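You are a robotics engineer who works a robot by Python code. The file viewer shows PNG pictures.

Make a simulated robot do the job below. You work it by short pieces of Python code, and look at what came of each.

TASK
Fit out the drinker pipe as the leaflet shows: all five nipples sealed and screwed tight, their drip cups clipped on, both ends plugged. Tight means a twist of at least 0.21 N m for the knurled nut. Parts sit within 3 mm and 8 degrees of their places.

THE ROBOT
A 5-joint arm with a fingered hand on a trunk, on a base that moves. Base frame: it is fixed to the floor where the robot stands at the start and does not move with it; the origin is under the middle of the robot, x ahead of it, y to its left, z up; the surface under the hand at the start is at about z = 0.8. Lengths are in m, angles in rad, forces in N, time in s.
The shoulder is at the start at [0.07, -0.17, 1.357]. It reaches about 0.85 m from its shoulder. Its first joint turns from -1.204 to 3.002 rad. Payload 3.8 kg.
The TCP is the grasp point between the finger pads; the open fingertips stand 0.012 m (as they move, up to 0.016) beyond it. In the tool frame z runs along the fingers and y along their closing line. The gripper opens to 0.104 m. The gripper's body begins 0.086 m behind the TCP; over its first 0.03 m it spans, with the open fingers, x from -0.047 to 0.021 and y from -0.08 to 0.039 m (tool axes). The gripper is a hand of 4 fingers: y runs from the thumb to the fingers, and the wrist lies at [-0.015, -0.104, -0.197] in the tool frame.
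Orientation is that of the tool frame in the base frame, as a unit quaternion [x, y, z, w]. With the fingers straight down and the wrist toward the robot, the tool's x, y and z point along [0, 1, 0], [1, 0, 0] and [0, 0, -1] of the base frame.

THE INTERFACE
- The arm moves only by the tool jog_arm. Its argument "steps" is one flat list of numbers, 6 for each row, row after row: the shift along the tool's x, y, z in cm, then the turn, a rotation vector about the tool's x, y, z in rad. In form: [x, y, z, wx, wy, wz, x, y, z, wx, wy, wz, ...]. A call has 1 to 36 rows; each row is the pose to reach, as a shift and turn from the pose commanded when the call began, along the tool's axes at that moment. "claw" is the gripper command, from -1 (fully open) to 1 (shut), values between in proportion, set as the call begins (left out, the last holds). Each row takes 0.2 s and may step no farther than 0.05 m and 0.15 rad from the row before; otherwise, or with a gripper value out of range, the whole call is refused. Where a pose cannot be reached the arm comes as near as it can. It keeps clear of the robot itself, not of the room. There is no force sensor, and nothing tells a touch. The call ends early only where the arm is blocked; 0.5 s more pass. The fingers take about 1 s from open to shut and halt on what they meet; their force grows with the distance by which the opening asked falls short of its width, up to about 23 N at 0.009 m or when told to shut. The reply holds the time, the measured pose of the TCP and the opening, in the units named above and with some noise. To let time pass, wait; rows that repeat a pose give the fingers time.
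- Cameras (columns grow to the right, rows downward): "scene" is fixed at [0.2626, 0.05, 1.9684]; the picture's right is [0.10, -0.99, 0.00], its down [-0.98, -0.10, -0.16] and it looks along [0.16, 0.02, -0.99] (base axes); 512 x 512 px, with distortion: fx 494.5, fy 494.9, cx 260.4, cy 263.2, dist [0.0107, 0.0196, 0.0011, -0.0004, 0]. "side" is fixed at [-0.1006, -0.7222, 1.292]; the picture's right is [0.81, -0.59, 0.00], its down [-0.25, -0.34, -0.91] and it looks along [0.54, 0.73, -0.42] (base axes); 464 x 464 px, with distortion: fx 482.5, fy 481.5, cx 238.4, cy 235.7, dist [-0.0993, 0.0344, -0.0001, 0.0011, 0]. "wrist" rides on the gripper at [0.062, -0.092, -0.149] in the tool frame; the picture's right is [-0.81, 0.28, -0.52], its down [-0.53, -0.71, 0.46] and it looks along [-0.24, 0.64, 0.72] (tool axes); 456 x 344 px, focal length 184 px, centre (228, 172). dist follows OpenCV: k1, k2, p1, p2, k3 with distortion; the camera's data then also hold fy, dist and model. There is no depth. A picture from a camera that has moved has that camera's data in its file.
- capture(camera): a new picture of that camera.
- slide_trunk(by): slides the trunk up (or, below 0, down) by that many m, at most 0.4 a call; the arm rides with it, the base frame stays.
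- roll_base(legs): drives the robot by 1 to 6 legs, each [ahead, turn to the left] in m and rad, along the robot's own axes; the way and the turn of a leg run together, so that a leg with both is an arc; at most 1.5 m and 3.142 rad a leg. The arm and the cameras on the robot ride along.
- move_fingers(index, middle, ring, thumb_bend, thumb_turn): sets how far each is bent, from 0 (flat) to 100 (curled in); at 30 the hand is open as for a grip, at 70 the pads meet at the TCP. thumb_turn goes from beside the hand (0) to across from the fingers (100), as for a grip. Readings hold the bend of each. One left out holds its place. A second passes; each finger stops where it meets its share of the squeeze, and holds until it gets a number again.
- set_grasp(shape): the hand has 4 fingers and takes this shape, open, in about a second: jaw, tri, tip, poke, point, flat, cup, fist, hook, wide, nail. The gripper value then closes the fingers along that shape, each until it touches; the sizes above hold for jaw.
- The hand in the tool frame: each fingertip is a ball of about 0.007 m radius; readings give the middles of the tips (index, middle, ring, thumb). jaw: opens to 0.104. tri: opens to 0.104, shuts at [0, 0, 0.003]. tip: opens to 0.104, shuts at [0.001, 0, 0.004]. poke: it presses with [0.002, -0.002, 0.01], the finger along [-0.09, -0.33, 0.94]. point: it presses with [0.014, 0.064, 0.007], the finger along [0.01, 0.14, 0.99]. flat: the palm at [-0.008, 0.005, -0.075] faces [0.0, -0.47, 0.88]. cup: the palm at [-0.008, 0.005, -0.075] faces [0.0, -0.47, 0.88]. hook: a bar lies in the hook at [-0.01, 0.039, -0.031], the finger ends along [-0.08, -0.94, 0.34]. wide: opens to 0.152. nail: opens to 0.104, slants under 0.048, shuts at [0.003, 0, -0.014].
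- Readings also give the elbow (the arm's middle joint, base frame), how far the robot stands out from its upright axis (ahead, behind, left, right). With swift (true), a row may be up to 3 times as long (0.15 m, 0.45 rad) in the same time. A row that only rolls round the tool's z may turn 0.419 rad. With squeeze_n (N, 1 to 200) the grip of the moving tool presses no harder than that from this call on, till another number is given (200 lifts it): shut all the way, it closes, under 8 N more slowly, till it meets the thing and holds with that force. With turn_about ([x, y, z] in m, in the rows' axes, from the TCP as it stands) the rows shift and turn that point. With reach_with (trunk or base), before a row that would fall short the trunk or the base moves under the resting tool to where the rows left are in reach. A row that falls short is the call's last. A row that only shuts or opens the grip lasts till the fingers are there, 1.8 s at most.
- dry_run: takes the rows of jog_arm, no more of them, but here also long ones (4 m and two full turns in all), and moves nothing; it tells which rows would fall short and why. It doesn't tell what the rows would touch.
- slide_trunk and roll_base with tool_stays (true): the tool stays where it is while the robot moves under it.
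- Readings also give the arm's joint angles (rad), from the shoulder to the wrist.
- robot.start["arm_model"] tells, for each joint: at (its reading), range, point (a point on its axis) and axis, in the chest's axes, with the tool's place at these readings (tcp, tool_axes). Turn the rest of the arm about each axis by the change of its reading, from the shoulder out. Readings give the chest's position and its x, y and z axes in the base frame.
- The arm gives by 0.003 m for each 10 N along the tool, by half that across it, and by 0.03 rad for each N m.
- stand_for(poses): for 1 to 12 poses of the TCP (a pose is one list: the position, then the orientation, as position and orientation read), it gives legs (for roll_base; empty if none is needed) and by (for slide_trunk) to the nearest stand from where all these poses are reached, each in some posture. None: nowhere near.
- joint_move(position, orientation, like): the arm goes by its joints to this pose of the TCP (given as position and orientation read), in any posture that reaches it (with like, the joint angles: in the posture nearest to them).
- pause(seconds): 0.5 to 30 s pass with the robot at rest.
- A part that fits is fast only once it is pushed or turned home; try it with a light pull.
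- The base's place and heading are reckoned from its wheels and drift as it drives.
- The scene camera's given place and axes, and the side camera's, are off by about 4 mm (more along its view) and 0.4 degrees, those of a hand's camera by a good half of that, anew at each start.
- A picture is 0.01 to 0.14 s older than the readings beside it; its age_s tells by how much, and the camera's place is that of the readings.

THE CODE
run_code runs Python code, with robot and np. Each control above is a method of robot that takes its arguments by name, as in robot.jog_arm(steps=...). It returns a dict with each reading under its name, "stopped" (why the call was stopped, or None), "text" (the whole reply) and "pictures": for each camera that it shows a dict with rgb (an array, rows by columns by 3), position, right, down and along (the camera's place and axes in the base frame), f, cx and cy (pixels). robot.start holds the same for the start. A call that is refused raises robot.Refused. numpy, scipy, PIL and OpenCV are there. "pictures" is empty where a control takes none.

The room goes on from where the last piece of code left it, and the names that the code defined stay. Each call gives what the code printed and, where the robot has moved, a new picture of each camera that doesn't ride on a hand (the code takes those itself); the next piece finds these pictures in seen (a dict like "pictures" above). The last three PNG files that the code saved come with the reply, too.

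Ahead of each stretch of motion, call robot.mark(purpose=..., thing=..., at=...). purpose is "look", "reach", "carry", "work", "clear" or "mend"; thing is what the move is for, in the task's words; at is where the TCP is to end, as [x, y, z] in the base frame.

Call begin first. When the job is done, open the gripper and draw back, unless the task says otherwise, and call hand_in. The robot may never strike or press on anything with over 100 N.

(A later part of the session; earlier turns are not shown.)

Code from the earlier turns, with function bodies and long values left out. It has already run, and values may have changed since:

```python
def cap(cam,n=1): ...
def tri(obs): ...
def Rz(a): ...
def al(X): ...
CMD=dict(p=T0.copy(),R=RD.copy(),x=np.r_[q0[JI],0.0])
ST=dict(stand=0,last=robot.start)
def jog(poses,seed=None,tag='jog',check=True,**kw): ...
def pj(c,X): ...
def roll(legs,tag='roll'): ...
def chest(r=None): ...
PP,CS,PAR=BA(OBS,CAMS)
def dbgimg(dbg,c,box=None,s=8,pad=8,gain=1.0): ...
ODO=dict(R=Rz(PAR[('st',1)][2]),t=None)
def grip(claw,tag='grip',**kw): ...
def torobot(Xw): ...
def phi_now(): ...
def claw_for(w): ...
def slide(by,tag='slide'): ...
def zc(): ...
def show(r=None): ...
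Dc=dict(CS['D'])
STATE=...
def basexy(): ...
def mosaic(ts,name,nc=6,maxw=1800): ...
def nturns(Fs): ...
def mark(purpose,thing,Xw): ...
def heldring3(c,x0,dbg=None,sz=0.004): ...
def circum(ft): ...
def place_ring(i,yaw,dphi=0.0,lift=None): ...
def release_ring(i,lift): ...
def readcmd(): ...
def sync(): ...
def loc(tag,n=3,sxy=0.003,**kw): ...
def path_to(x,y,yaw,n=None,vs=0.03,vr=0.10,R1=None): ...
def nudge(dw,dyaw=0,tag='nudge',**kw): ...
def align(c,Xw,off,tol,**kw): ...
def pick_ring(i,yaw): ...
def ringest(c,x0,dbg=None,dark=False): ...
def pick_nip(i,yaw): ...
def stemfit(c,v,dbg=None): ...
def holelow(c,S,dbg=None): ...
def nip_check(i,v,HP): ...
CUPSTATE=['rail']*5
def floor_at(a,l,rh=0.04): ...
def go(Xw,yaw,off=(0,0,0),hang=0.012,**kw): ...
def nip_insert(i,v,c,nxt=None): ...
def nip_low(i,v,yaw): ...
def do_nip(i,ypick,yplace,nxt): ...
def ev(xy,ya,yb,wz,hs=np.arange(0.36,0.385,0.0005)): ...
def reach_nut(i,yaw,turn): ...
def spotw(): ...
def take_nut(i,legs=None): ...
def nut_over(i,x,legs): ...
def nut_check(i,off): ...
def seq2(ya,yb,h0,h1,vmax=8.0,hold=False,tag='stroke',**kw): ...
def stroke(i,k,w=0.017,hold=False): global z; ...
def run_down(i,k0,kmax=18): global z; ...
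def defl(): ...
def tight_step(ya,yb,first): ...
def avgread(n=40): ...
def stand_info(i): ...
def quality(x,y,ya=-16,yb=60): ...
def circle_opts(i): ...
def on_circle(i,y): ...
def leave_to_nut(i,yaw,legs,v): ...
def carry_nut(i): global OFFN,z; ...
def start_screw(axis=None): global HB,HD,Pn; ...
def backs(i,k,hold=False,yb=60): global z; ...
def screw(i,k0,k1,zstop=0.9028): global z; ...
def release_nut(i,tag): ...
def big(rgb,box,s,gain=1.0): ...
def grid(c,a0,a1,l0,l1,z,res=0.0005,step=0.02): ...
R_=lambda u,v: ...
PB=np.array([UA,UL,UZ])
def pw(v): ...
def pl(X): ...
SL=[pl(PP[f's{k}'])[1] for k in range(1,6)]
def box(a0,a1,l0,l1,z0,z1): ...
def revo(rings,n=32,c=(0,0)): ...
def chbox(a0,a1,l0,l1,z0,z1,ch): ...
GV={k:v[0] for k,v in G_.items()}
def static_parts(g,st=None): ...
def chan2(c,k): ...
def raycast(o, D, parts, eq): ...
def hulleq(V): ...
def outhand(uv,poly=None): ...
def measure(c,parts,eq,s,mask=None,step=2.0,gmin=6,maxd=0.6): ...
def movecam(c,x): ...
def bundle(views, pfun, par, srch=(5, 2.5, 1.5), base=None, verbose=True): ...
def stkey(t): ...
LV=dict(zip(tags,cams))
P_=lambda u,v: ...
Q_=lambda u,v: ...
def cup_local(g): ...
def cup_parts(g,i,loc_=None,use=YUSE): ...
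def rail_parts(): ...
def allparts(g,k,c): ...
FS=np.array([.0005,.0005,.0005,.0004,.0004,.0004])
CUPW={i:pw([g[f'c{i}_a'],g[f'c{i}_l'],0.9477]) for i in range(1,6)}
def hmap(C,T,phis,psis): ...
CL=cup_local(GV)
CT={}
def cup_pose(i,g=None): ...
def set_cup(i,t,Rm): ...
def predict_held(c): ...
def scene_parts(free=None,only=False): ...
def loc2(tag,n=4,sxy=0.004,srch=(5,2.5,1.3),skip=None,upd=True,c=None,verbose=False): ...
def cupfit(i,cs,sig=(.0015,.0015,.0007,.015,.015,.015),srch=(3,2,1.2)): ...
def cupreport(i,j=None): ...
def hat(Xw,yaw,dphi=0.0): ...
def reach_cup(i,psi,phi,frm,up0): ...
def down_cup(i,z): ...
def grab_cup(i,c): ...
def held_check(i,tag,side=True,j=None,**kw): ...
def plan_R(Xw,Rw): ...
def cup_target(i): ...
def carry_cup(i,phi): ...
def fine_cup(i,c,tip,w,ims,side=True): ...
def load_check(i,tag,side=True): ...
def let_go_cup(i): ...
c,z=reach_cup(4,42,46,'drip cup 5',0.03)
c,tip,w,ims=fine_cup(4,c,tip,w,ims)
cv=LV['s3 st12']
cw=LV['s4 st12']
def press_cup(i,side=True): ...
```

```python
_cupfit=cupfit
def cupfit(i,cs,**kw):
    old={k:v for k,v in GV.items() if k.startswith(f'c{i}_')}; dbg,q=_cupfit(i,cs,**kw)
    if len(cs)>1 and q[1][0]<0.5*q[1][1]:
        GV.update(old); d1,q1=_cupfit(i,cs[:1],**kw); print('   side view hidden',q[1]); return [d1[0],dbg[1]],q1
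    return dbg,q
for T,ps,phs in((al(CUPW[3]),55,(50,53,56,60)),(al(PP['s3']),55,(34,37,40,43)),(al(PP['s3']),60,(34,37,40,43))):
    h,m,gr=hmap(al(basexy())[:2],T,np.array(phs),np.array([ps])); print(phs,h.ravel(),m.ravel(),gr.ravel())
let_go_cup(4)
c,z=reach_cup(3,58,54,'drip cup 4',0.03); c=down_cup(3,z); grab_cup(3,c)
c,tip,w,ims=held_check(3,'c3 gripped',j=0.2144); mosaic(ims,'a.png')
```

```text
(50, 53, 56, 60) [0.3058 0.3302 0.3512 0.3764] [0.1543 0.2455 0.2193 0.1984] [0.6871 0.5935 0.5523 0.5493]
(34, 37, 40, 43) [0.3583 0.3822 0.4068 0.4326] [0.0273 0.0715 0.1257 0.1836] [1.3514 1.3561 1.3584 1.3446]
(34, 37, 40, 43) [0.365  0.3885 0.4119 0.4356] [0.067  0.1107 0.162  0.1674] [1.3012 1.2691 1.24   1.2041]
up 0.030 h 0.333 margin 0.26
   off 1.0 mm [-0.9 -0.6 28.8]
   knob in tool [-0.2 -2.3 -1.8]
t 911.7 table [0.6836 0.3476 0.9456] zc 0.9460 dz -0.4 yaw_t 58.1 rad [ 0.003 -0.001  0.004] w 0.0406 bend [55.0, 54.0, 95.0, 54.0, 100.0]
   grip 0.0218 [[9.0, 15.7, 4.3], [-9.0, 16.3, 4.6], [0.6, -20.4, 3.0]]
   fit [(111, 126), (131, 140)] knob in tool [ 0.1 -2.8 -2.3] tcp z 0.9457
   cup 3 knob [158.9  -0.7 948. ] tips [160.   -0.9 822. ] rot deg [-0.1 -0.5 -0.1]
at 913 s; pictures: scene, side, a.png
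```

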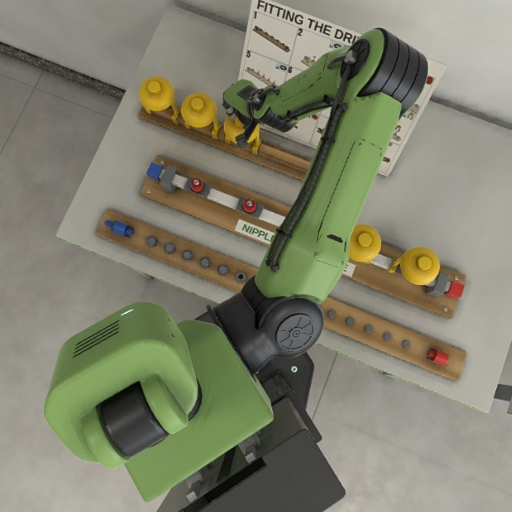

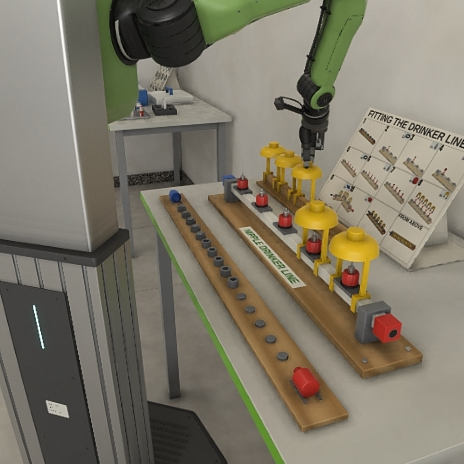

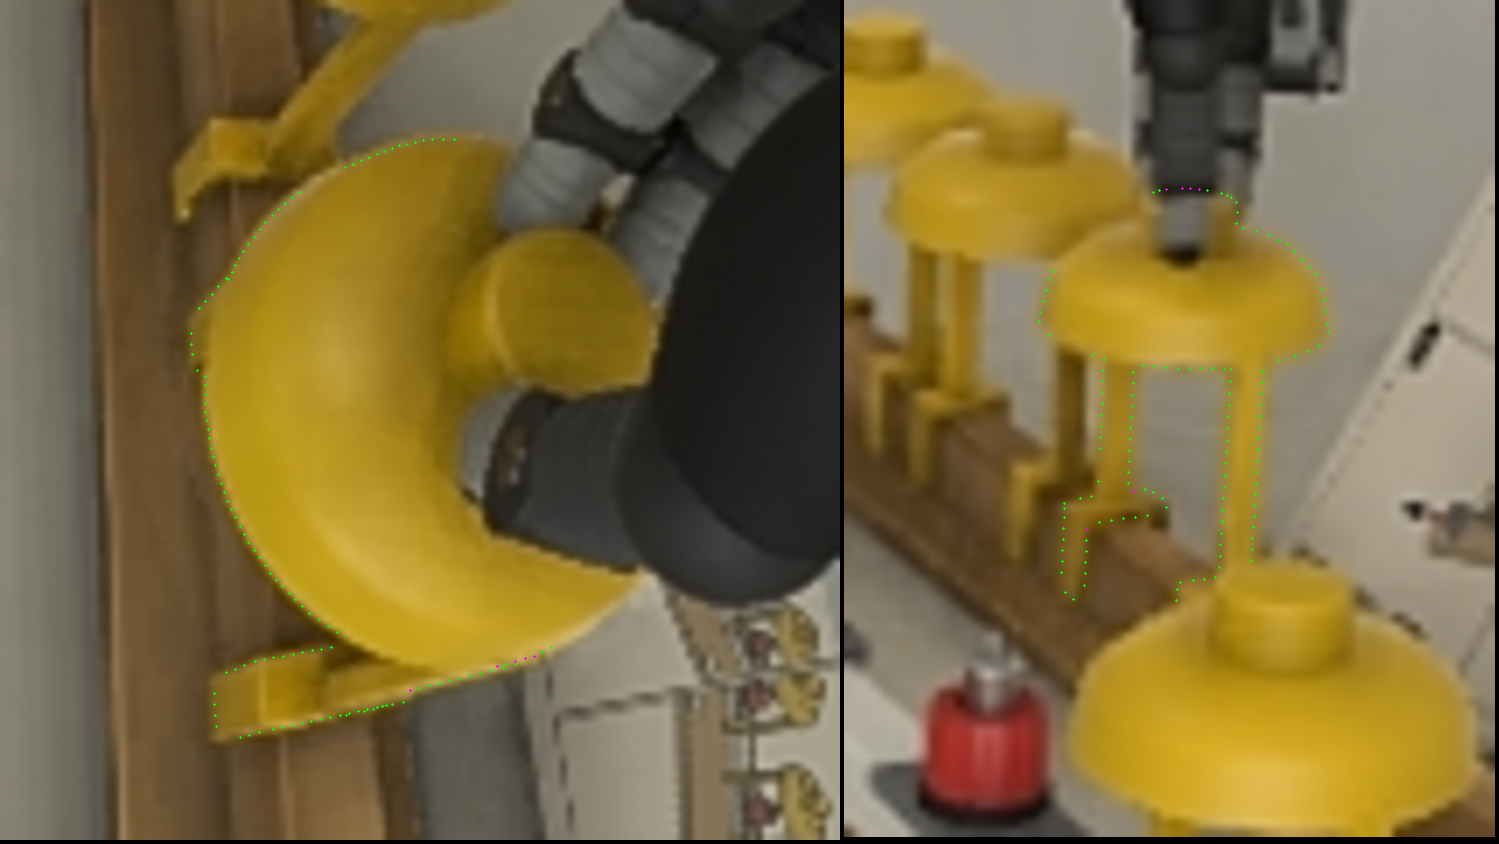

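```python
def carry_cup(i,phi):
    S=PP[f's{i}']; mark('carry',f'drip cup {i}',np.r_[S[:2],0.9765]); sync(); dphi=np.radians(phi)-phi_now() if phi is not None else 0
    Xw,Rw=cup_target(i); cc,B=chest(); v=Rz(-dphi)@torobot(Xw); R1=Rz(-dphi)@B.T@ODO['R'].T@Rw; o,ms,sd=path_to(v[0],v[1],0,R1=R1)
    dz=np.array([0]+[p[2]-CMD['p'][2] for p,R in o]); up=1.057-zc()-dz.min(); print('   up %.3f dz'%up,np.round(dz,3),'margin %.2f'%min(ms),'travel',ST['last']['trunk travel left (down, up)'])
    if up>ST['last']['trunk travel left (down, up)'][1] or min(ms)<0.04: raise RuntimeError('trunk')
    slide(up); c,tip,w,ims=held_check(i,f'c{i} high',side=True)
    if phi is not None: roll([[0,dphi]]); loc2('cup turned',4,sxy=0.005,srch=(6,3,1.3))
    sync(); o,sd,P=plan_R(*cup_target(i))
    if P[len(P)//2:,2].min()<1.050: raise RuntimeError('low '+str(P))
    jog(o,sd,'goto'); c,tip,w,ims=held_check(i,f'c{i} above',side=True)
    if np.abs(tip[:2]).max()>0.007: mosaic(ims,'a.png'); raise RuntimeError('far')
    slide(0.8800+0.1283+0.002+1.4*max(0,np.linalg.norm(tip[:2])-0.001)-GV[f'c{i}_z'])
    return held_check(i,f'c{i} low')
c,tip,w,ims=carry_cup(3,39); c,tip,w,ims=fine_cup(3,c,tip,w,ims); mosaic(ims,'a.png')
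```

```text
up 0.179 dz [ 0.    -0.006 -0.014 -0.023 -0.034 -0.045 -0.054 -0.062 -0.068] margin 0.14 travel [-0.73, 0.21]
   fit [(102, 118), (215, 229)] knob in tool [ 0.1 -2.2 -1.7] tcp z 1.1237
   cup 3 knob [ 160.1  213.9 1125.5] tips [159.  215.4 999.5] rot deg [0.7 0.5 0.2]
   fit [(108, 133), (127, 156)] knob in tool [ 0.5 -1.9 -1. ] tcp z 1.0598
   cup 3 knob [  -0.    -0.5 1060.7] tips [  1.2  -1.8 934.8] rot deg [-0.6 -0.5 -0.4]
   fit [(115, 132), (173, 188)] knob in tool [ 0.4 -2.3 -1.1] tcp z 1.0113
   cup 3 knob [  -1.3   -0.5 1012.4] tips [ -0.3  -1.7 886.4] rot deg [-0.6 -0.5 -0.5]
   fit [(117, 133), (167, 188)] knob in tool [ 0.4 -2.1 -0.9] tcp z 1.0125
   cup 3 knob [  -0.3    1.  1013.4] tips [  1.1  -1.4 887.4] rot deg [-1.1 -0.6 -0.1]
   fit [(108, 132), (181, 204)] knob in tool [ 0.4 -2.2 -1.1] tcp z 1.0136
   cup 3 knob [  -1.5    1.6 1014.7] tips [ -0.1  -0.7 888.7] rot deg [-1.  -0.7 -0. ]
at 922 s; pictures: scene, side, a.png
```

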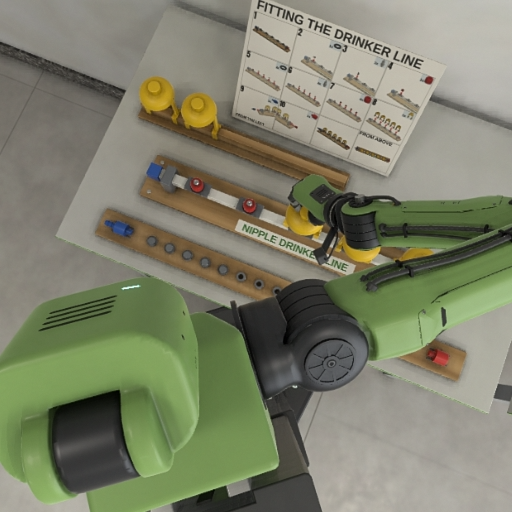

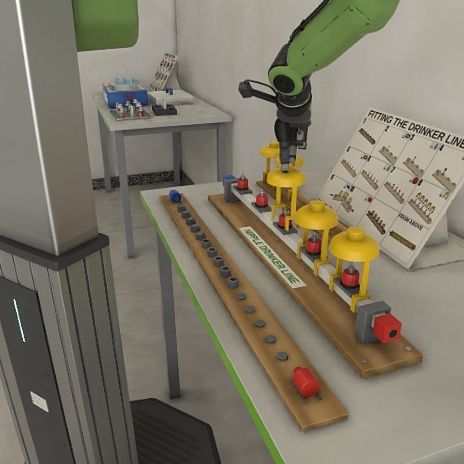

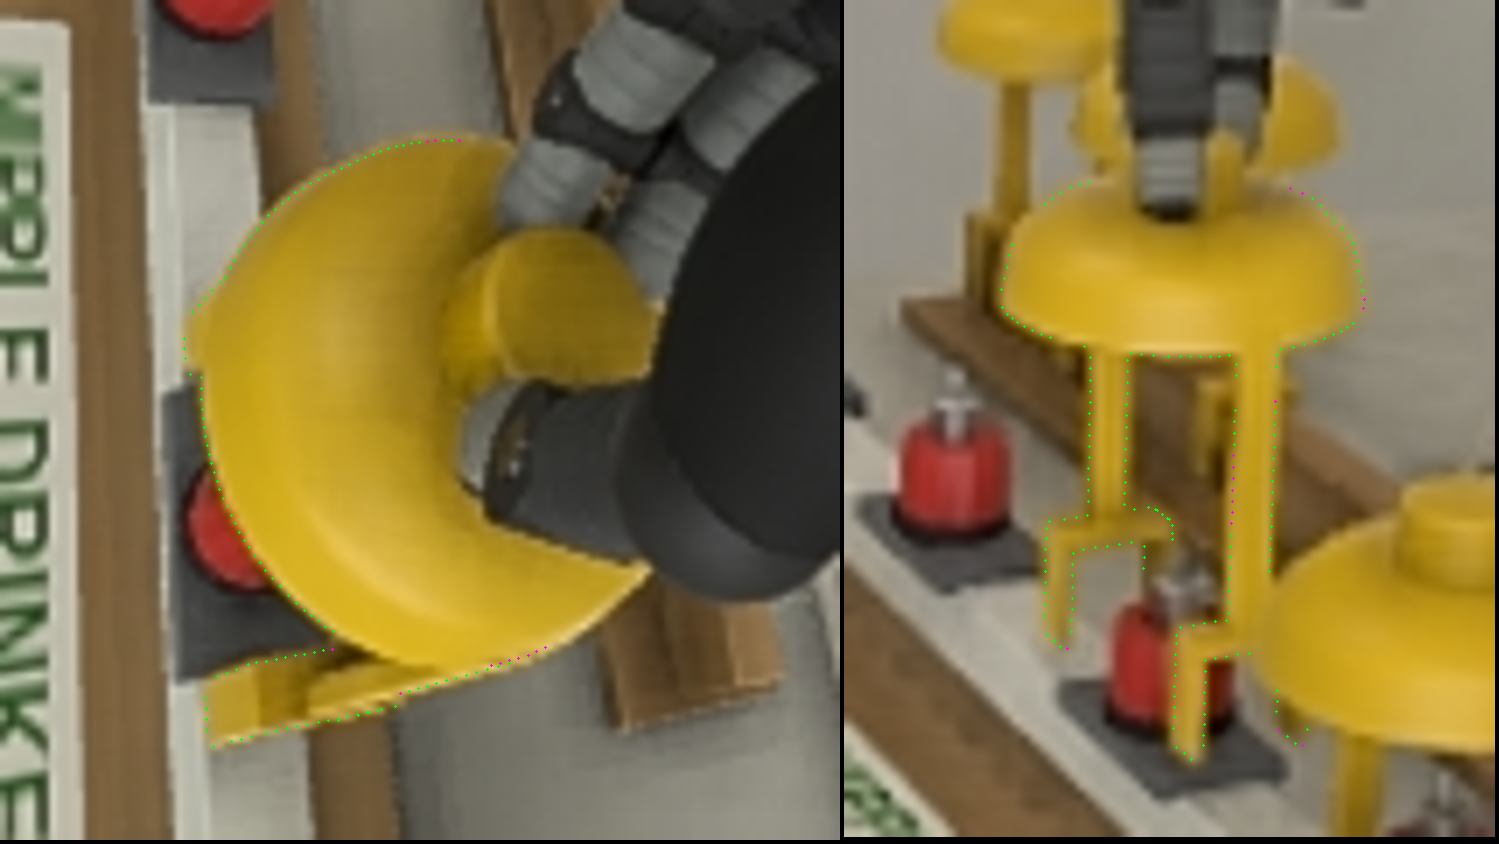

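```python
def jointfit(i,c,side=True,sig=(.002,.002,.002,.02,.02,.02),srch=(2.5,1.5,1.2),verbose=False):
    P=scene_parts(i); par={f'c{i}_{k}':(GV[f'c{i}_{k}'],s) for k,s in zip(('a','l','z','rx','ry','rz'),sig)}
    vs=[dict(cam=c,mask=outhand,step=1.5,sig=np.array([.002,.002,.001,.004,.004,.004]))]+([dict(cam=dict(Dc),step=1.5,sig=FS)] if side else [])
    g,cams,dbg=bundle(vs,lambda g,k,cc:P+cup_parts(g,i,CL),par,srch=srch,verbose=verbose); return g,cams,dbg
keep=dict(GV)
for sd_ in (True,False):
    GV.update(keep); g,cams,dbg=jointfit(3,c,sd_,verbose=True); GV.update(g); cupreport(3)
    if sd_: mosaic([dbgimg(dbg[0],cams[0],(60,100,265,344),5),dbgimg(dbg[1],cams[1],(215,130,400,340),5)],'a.png'); gj=dict(g)
GV.update(gj)
```

```text
c3 low [-0.2 -0.5 -1.   2.8 -2.   0.8] n 612 / 618 med 0.16
  fixed [ 0.2  0.2 -0.4  0.5 -0.1 -0.1] n 914 / 950 med 0.11
c3_a -2.0±0.2  c3_l 0.7±0.2  c3_z 1015.1±0.2  c3_rx -12.7±2.1  c3_ry -13.6±2.0  c3_rz -1.3±2.8
   cup 3 knob [  -2.     0.7 1015.1] tips [ -0.2  -0.9 889.2] rot deg [-0.7 -0.8 -0.1]
  c3 low [-0.2 -0.4 -0.7  2.3 -1.7  0.7] n 613 / 618 med 0.12
c3_a -2.4±0.3  c3_l 0.3±0.3  c3_z 1016.5±0.5  c3_rx -8.0±2.3  c3_ry -16.2±2.8  c3_rz -8.2±5.4
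   cup 3 knob [  -2.4    0.3 1016.5] tips [ -0.3  -0.7 890.6] rot deg [-0.5 -0.9 -0.5]
at 922 s; pictures: a.png
```

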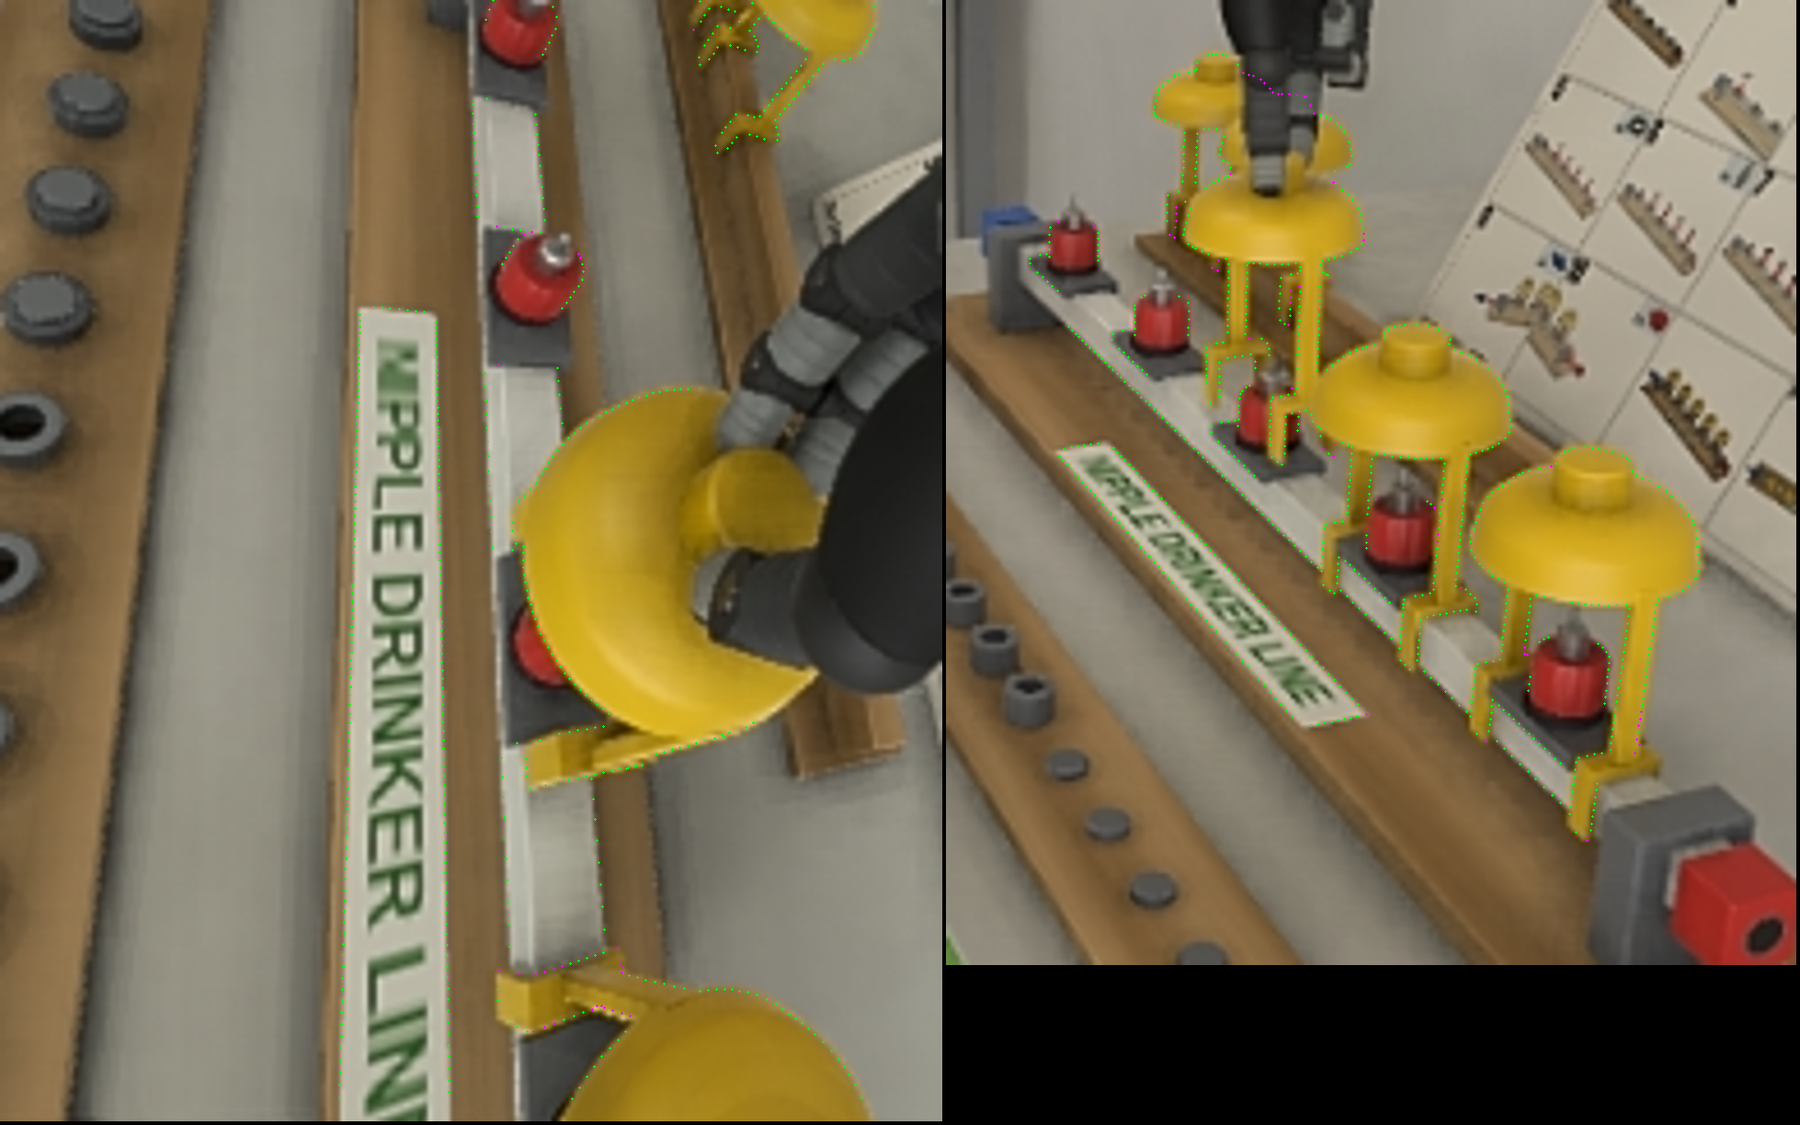

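```python
t,Rm=cup_pose(3); p,R=c['tool']; CT[3]=(R.T@(t-p),R.T@Rm)
press_cup(3)
```

```text
fit [(116, 136), (174, 193)] knob in tool [ 0.4 -2.5 -1.4] tcp z 0.9959 cmd 0.9951 read 0.9950
   cup 3 knob [ -2.1   1.7 997.3] tips [ -0.3  -0.8 871.3] rot deg [-1.1 -0.8 -0.3]
   fit [(115, 137), (167, 184)] knob in tool [-2.2 -4.1 -3.4] tcp z 0.9757 cmd 0.9717 read 0.9739
   cup 3 knob [ -0.8  -0.7 979.2] tips [ -0.7  -1.  853.2] rot deg [-0.1 -0.   0.3]
   fit [(124, 133), (162, 178)] knob in tool [-1.  -3.6 -2.2] tcp z 0.9772 cmd 0.9789 read 0.9759
   cup 3 knob [ -0.2  -2.2 979.4] tips [ -1.   -1.1 853.4] rot deg [0.5 0.3 0.4]
at 925 s; pictures: scene, side, a.png
```

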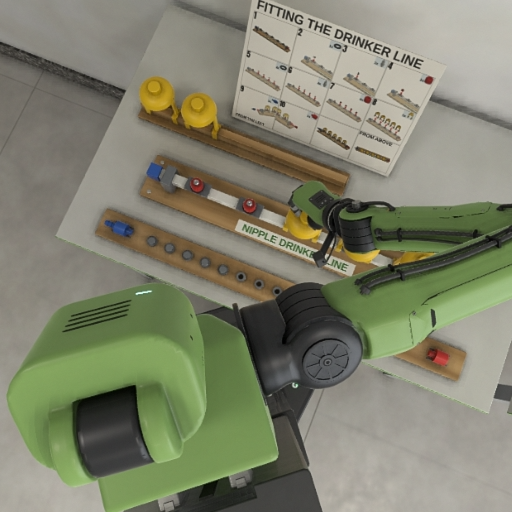

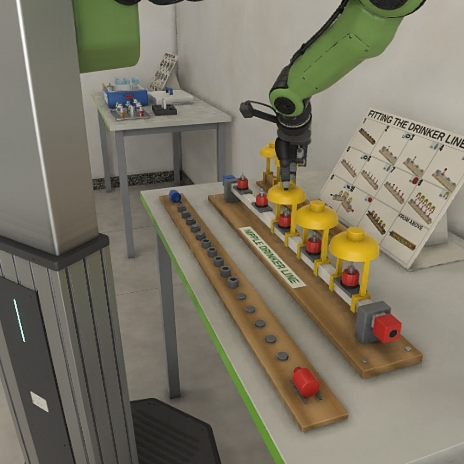

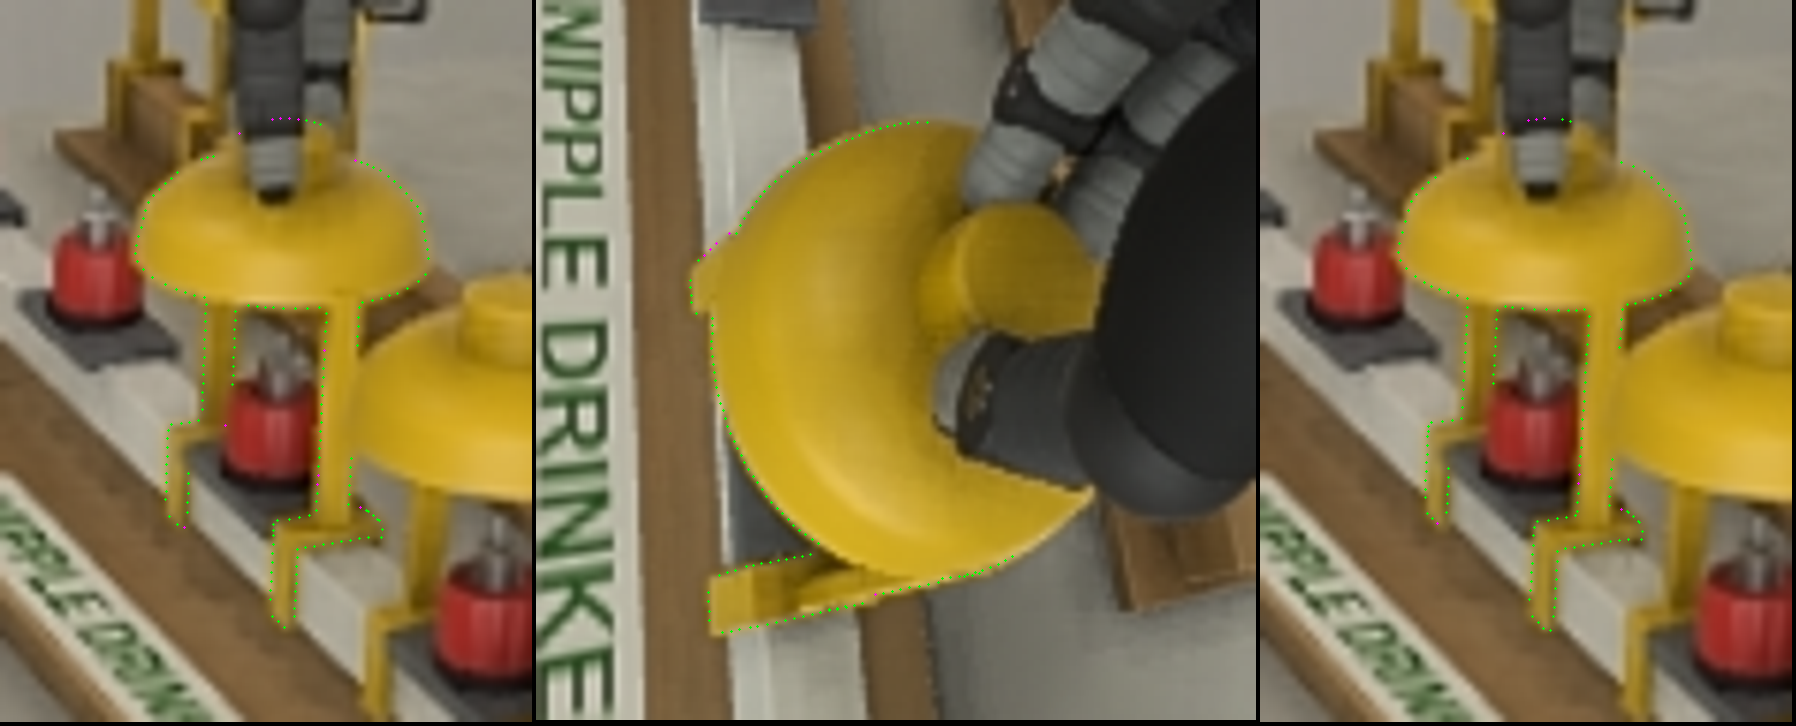

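```python
def sidefit(i,rgb):
    keep=dict(GV); d=dict(Dc); d['rgb']=rgb; _cupfit(i,[d],sig=(.001,.0001,.002,.001,.005,.001),srch=(2,1.2)); z_=GV[f'c{i}_z']; GV.update(keep); return z_
def let_go_cup(i):
    a=cap('side',16)['rgb']; mark('clear',f'drip cup {i}',np.r_[PP[f's{i}'][:2],1.01]); grip(claw_for(0.040)); CUPSTATE[i-1]='on'; STATE[f's{i}']=4
    b=cap('side',16)['rgb']; set_cup(i,pw([0,SL[i-1]-0.0003,0.9788]),PB.T); print('   side z pulled %.2f released %.2f'%(sidefit(i,a)*1e3,sidefit(i,b)*1e3))
let_go_cup(3); print([round(sidefit(k,cap('side',16)['rgb'])*1e3,2) for k in (4,5)])
for T,ps,phs in((al(CUPW[2]),66,(58,61,64,68)),(al(PP['s2']),66,(50,53,56,59)),(al(PP['s2']),72,(50,53,56,59)),(al(CUPW[1]),66,(68,71,74,77)),(al(PP['s1']),66,(68,71,74,77)),(al(CUPW[1]),60,(68,71,74,77)),(al(PP['s1']),60,(68,71,74,77))):
    h,m,gr=hmap(al(basexy())[:2],T,np.array(phs),np.array([ps])); print(ps,phs,h.ravel(),m.ravel(),gr.ravel())
```

```text
side z pulled 978.52 released 978.34
[np.float64(978.9), np.float64(978.8)]
66 (58, 61, 64, 68) [0.2714 0.3024 0.3278 0.3569] [0.1099 0.2131 0.2436 0.214 ] [0.9448 0.7794 0.6871 0.6268]
66 (50, 53, 56, 59) [0.3393 0.3622 0.3862 0.4122] [0.0055 0.0399 0.0854 0.1443] [1.2639 1.3055 1.3686 1.4298]
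72 (50, 53, 56, 59) [0.3474 0.371  0.3947 0.4191] [0.0511 0.0882 0.1339 0.1893] [1.273  1.2625 1.2667 1.2681]
66 (68, 71, 74, 77) [0.2923 0.3165 0.3371 0.3554] [0.0951 0.1702 0.1494 0.1355] [0.7388 0.6494 0.593  0.5594]
66 (68, 71, 74, 77) [0.3532 0.3709 0.3908 0.4151] [0.1028 0.1254 0.1596 0.2116] [0.8042 0.9253 1.0981 1.3445]
60 (68, 71, 74, 77) [0.3243 0.3427 0.3585 0.3726] [0.0502 0.0846 0.0708 0.0628] [0.5336 0.4775 0.4375 0.4117]
60 (68, 71, 74, 77) [0.3524 0.3659 0.3818 0.4028] [0.0809 0.0942 0.1179 0.1594] [0.5974 0.74   0.9464 1.2785]
at 926 s; pictures: scene, side
```

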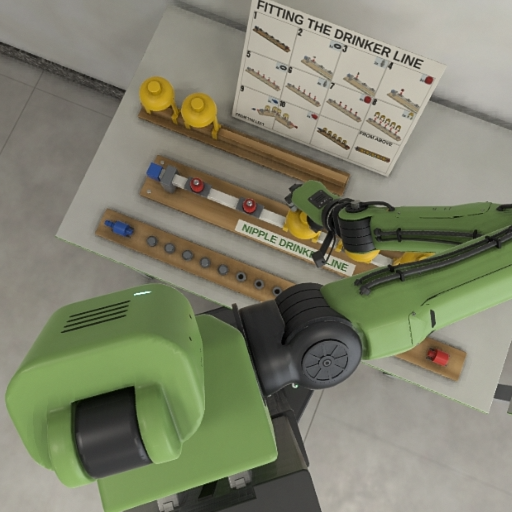

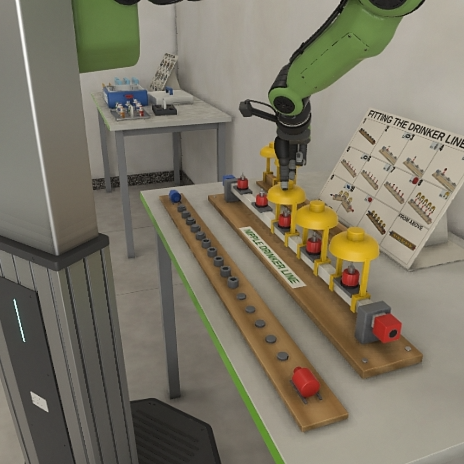

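```python
for ps in (66,68,70,72):
  for T in (al(CUPW[2]),al(PP['s2'])):
    phs=(57,58,59,60); h,m,gr=hmap(al(basexy())[:2],T,np.array(phs),np.array([ps])); print(ps,phs,h.ravel(),m.ravel(),gr.ravel())
```

```text
66 (57, 58, 59, 60) [0.2593 0.2714 0.2825 0.2928] [0.0753 0.1099 0.1444 0.1787] [1.0277 0.9448 0.8782 0.824 ]
66 (57, 58, 59, 60) [0.3946 0.4033 0.4122 0.4215] [0.1034 0.123  0.1443 0.1674] [1.3902 1.4109 1.4298 1.4463]
68 (57, 58, 59, 60) [0.2514 0.2644 0.2762 0.2871] [0.0855 0.1207 0.1555 0.1902] [1.1344 1.0386 0.9624 0.9006]
68 (57, 58, 59, 60) [0.3976 0.4061 0.4148 0.4237] [0.1198 0.1391 0.1598 0.1821] [1.3488 1.3613 1.372  1.3807]
70 (57, 58, 59, 60) [0.2437 0.2575 0.27   0.2815] [0.0946 0.1303 0.1655 0.2006] [1.2452 1.1345 1.0473 0.9771]
70 (57, 58, 59, 60) [0.4003 0.4086 0.4171 0.4257] [0.1357 0.1546 0.1748 0.1963] [1.3079 1.3137 1.3181 1.3207]
72 (57, 58, 59, 60) [0.236  0.2507 0.264  0.2762] [0.1026 0.1388 0.1745 0.2098] [1.3621 1.2336 1.1337 1.054 ]
72 (57, 58, 59, 60) [0.4028 0.4109 0.4191 0.4275] [0.1512 0.1697 0.1893 0.1936] [1.2681 1.2687 1.2681 1.266 ]
at 926 s; pictures: none, as the robot has not moved
```

```python
GRIP_K=np.array([0.0008,-0.0010,0.0035])
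c,z=reach_cup(2,67,59,'drip cup 3',0.03); c=down_cup(2,z); grab_cup(2,c)
c,tip,w,ims=held_check(2,'c2 gripped',j=0.320); mosaic(ims,'a.png')
```

```text
up 0.030 h 0.277 margin 0.14
   off 1.4 mm [-1.2  0.7 27.7]
   knob in tool [ 0.2 -0.9 -1.1]
t 935.2 table [0.6853 0.4503 0.947 ] zc 0.9462 dz 0.8 yaw_t 67.1 rad [-0.004  0.    -0.001] w 0.0408 bend [55.0, 55.0, 95.0, 54.0, 100.0]
   grip 0.0216 [[9.2, 17.5, 4.0], [-9.0, 15.6, 4.8], [0.1, -19.5, 2.4]]
   fit [(120, 125), (65, 80)] knob in tool [ 1.8 -2.1 -2.3] tcp z 0.9458
   cup 2 knob [157.9  -1.3 948.1] tips [158.4  -1.4 822.1] rot deg [-0.  -0.2 -0.3]
at 936 s; pictures: scene, side, a.png
```

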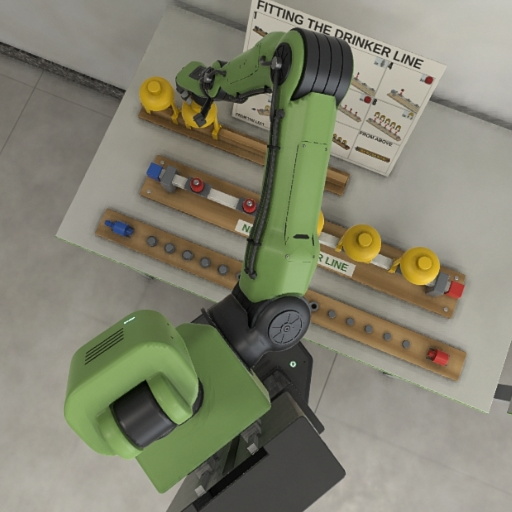

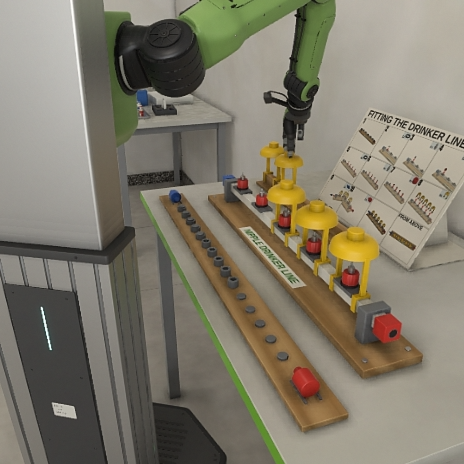

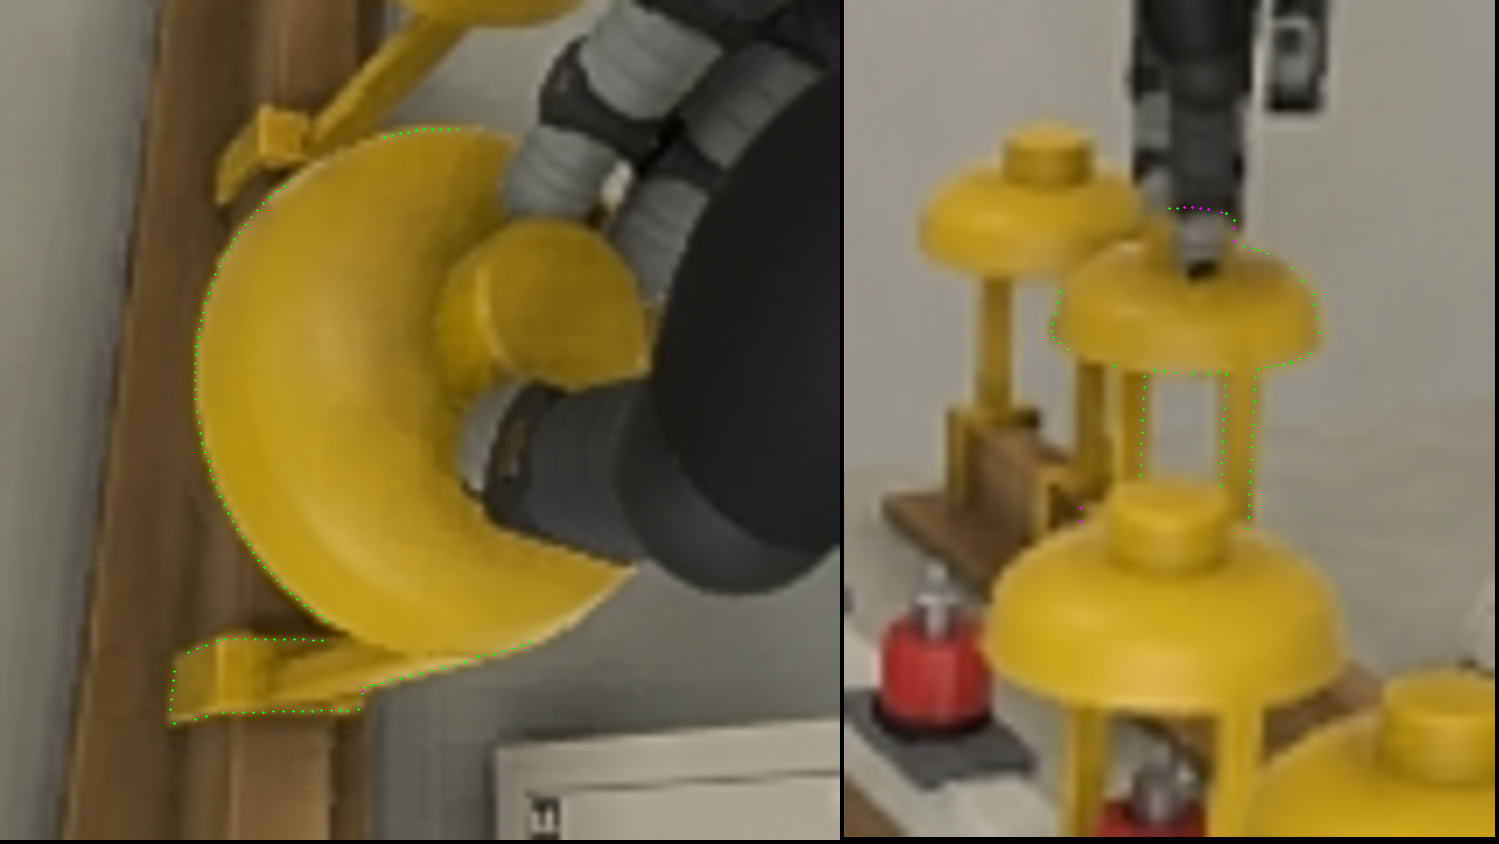

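```python
def held_check(i,tag,side=True,j=None,**kw):
    c=loc2(tag,8); Dc['rgb']=cap('side',12)['rgb']; keep=dict(GV); g,cams,dbg=jointfit(i,c,side,srch=(3,1.8,1.2)); GV.update(g); c=cams[0]
    q=[(int(((d[0][3]>0.5)&(np.linalg.norm(d[0][1]-d[0][2],axis=1)<0.5)).sum()),len(d[0][3])) for d in dbg]
    t,Rm=cup_pose(i); p,R=c['tool']; CT[i]=(R.T@(t-p),R.T@Rm); print('   fit',q,'knob in tool',np.round(CT[i][0]*1e3,1),'tcp z %.4f'%p[2]); tip,w=cupreport(i,j)
    ims=[dbgimg(dbg[0],c,(145,165,265,285),7)]
    if side: u=pj(Dc,t+Rm@[0,0,-0.065]); ims.append(dbgimg(dbg[1],cams[1],(int(u[0]-35),int(u[1]-45),int(u[0]+35),int(u[1]+45)),9.3))
    return c,tip,w,ims
def fine_cup(i,c,tip,w,ims,side=True):
    for k in range(4):
        e=np.array([-0.0002,-0.0002])-tip[:2]
        if abs(e[0])<0.0006 and abs(e[1])<0.00075 and abs(w[2])<np.radians(0.65): break
        if k==3 or np.abs(e).max()>0.006: mosaic(ims,'a.png'); raise RuntimeError('not aligned')
        nudge(np.r_[e,0]@PB,dyaw=-w[2] if abs(w[2])>np.radians(0.5) else 0); c,tip,w,ims=held_check(i,f'c{i} low',side=side)
        if tip[2]<0.8808: print('   LOW TIPS')
    return c,tip,w,ims
c,tip,w,ims=carry_cup(2,None); c,tip,w,ims=fine_cup(2,c,tip,w,ims); mosaic(ims,'a.png')
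```

```text
up 0.247 dz [ 0.    -0.011 -0.026 -0.043 -0.059 -0.074 -0.088 -0.101 -0.114 -0.126 -0.136] margin 0.16 travel [-0.675, 0.265]
   fit [(206, 223), (979, 1079)] knob in tool [ 2.  -1.4 -2.5] tcp z 1.1905
   cup 2 knob [ 158.3  189.3 1193. ] tips [ 160.1  186.6 1067. ] rot deg [-1.2 -0.8 -1.1]
   fit [(350, 367), (923, 1026)] knob in tool [ 1.9 -2.2 -2.1] tcp z 1.0535
   cup 2 knob [  -2.    -0.4 1055.6] tips [ -2.5   2.3 929.6] rot deg [1.2 0.2 1.5]
   fit [(335, 370), (855, 968)] knob in tool [ 1.9 -2.5 -2.4] tcp z 1.0117
   cup 2 knob [  -2.    -0.2 1014.1] tips [ -2.7   3.1 888.1] rot deg [1.5 0.3 1.8]
   fit [(386, 418), (868, 967)] knob in tool [ 2.  -2.5 -2.3] tcp z 1.0082
   cup 2 knob [   0.5   -3.9 1010.5] tips [  0.5  -1.  884.5] rot deg [ 1.3 -0.  -0.1]
   fit [(368, 396), (858, 966)] knob in tool [ 2.  -2.5 -2.4] tcp z 1.0092
   cup 2 knob [  -0.5   -2.9 1011.6] tips [ -0.8   0.2 885.6] rot deg [ 1.4  0.1 -0.2]
at 944 s; pictures: scene, side, a.png
```

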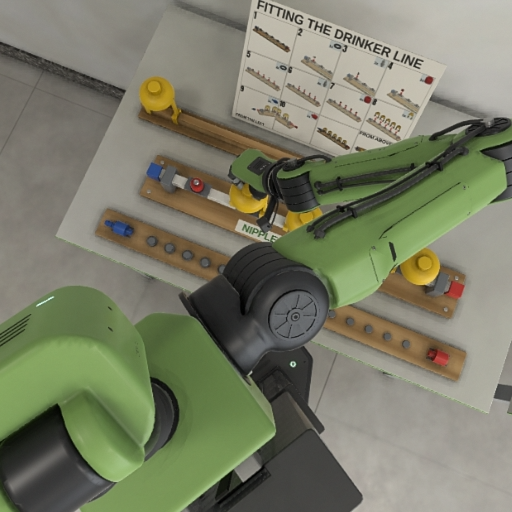

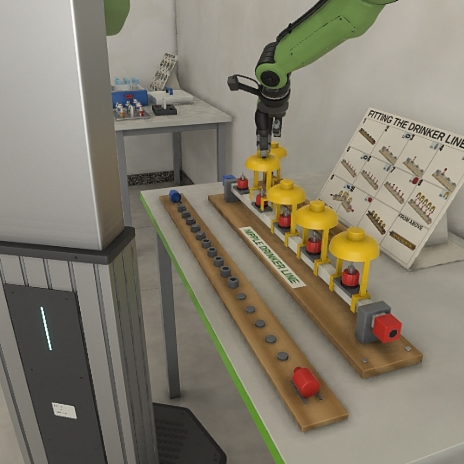

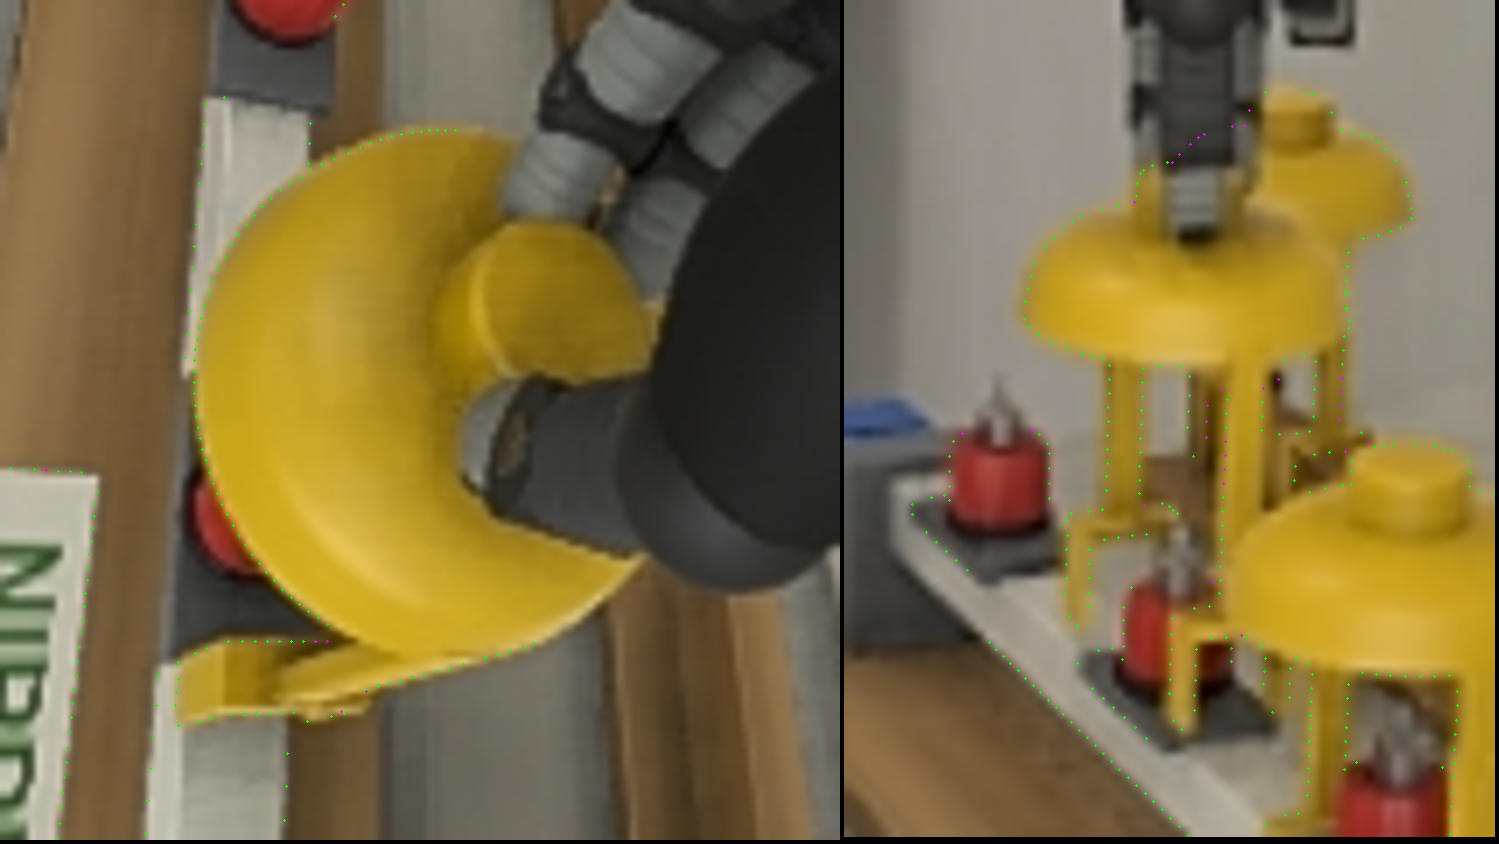

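```python
press_cup(2)
```

```text
fit [(125, 133), (141, 168)] knob in tool [ 2.2 -3.1 -3.6] tcp z 0.9991 cmd 0.9949 read 0.9991
   cup 2 knob [  -4.5   -1.9 1002.7] tips [ -3.4  -0.8 876.7] rot deg [ 0.5 -0.5 -1.3]
Traceback (most recent call last):
  File "code174", line 2, in <module>
    press_cup(2)
    ~~~~~~~~~^^^
  File "code165", line 4, in press_cup
    if abs(GV[f'c{i}_z']-0.9965)>0.0018: mosaic(ims,'a.png'); raise RuntimeError('not entering')
                                                              ^^^^^^^^^^^^^^^^^^^^^^^^^^^^^^^^^^
RuntimeError: not entering
at 945 s; pictures: scene, side, a.png
```

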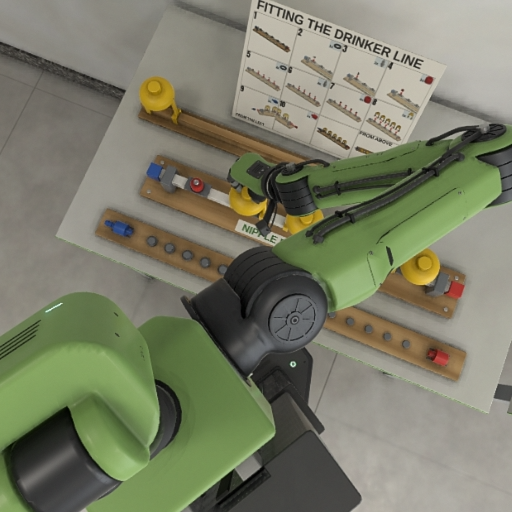

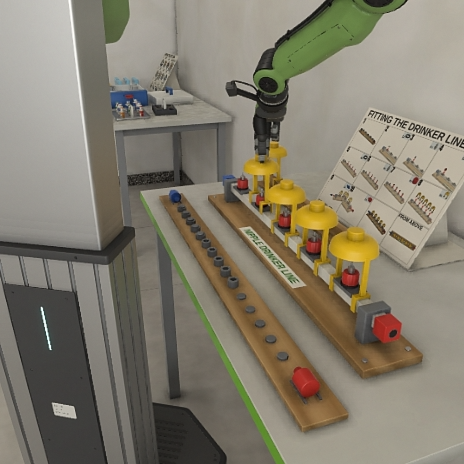

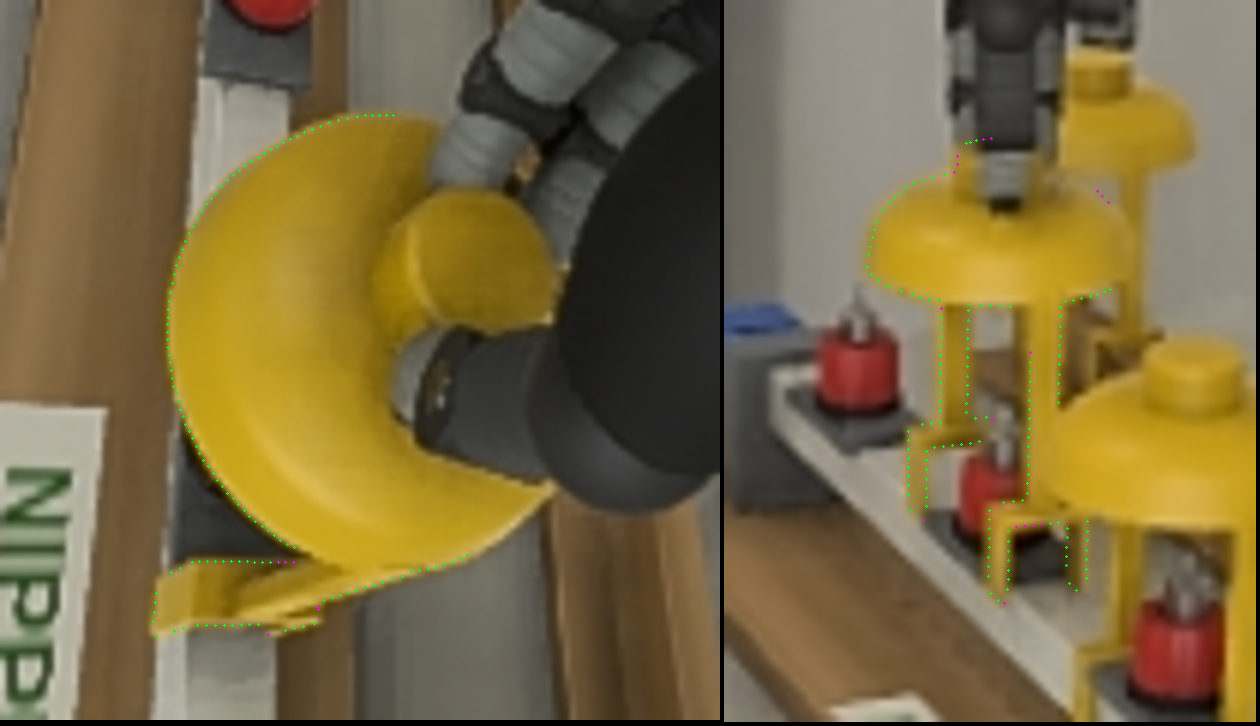

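```python
mark('mend','drip cup 2',np.r_[PP['s2'][:2],1.006])
slide(0.0115); c,tip,w,ims=held_check(2,'c2 lifted'); mosaic(ims,'a.png'); show()
keep=dict(GV); g,cams,dbg=jointfit(2,c,False); GV.update(g); cupreport(2); GV.update(keep)
```

```text
fit [(362, 396), (870, 977)] knob in tool [ 2.  -2.7 -2.9] tcp z 1.0059
   cup 2 knob [  -0.8   -2.7 1008.8] tips [ -1.7  -0.3 882.8] rot deg [ 1.1  0.4 -1.2]
t 945.8 table [0.5255 0.2588 1.0053] zc 1.0065 dz -1.2 yaw_t 66.5 rad [0.001 0.003 0.   ] w 0.021 bend [63.0, 65.0, 100.0, 61.0, 100.0]
   cup 2 knob [  -0.9   -3.1 1009.7] tips [ -0.9  -0.3 883.7] rot deg [ 1.3  0.  -2.3]
at 946 s; pictures: scene, side, a.png
```

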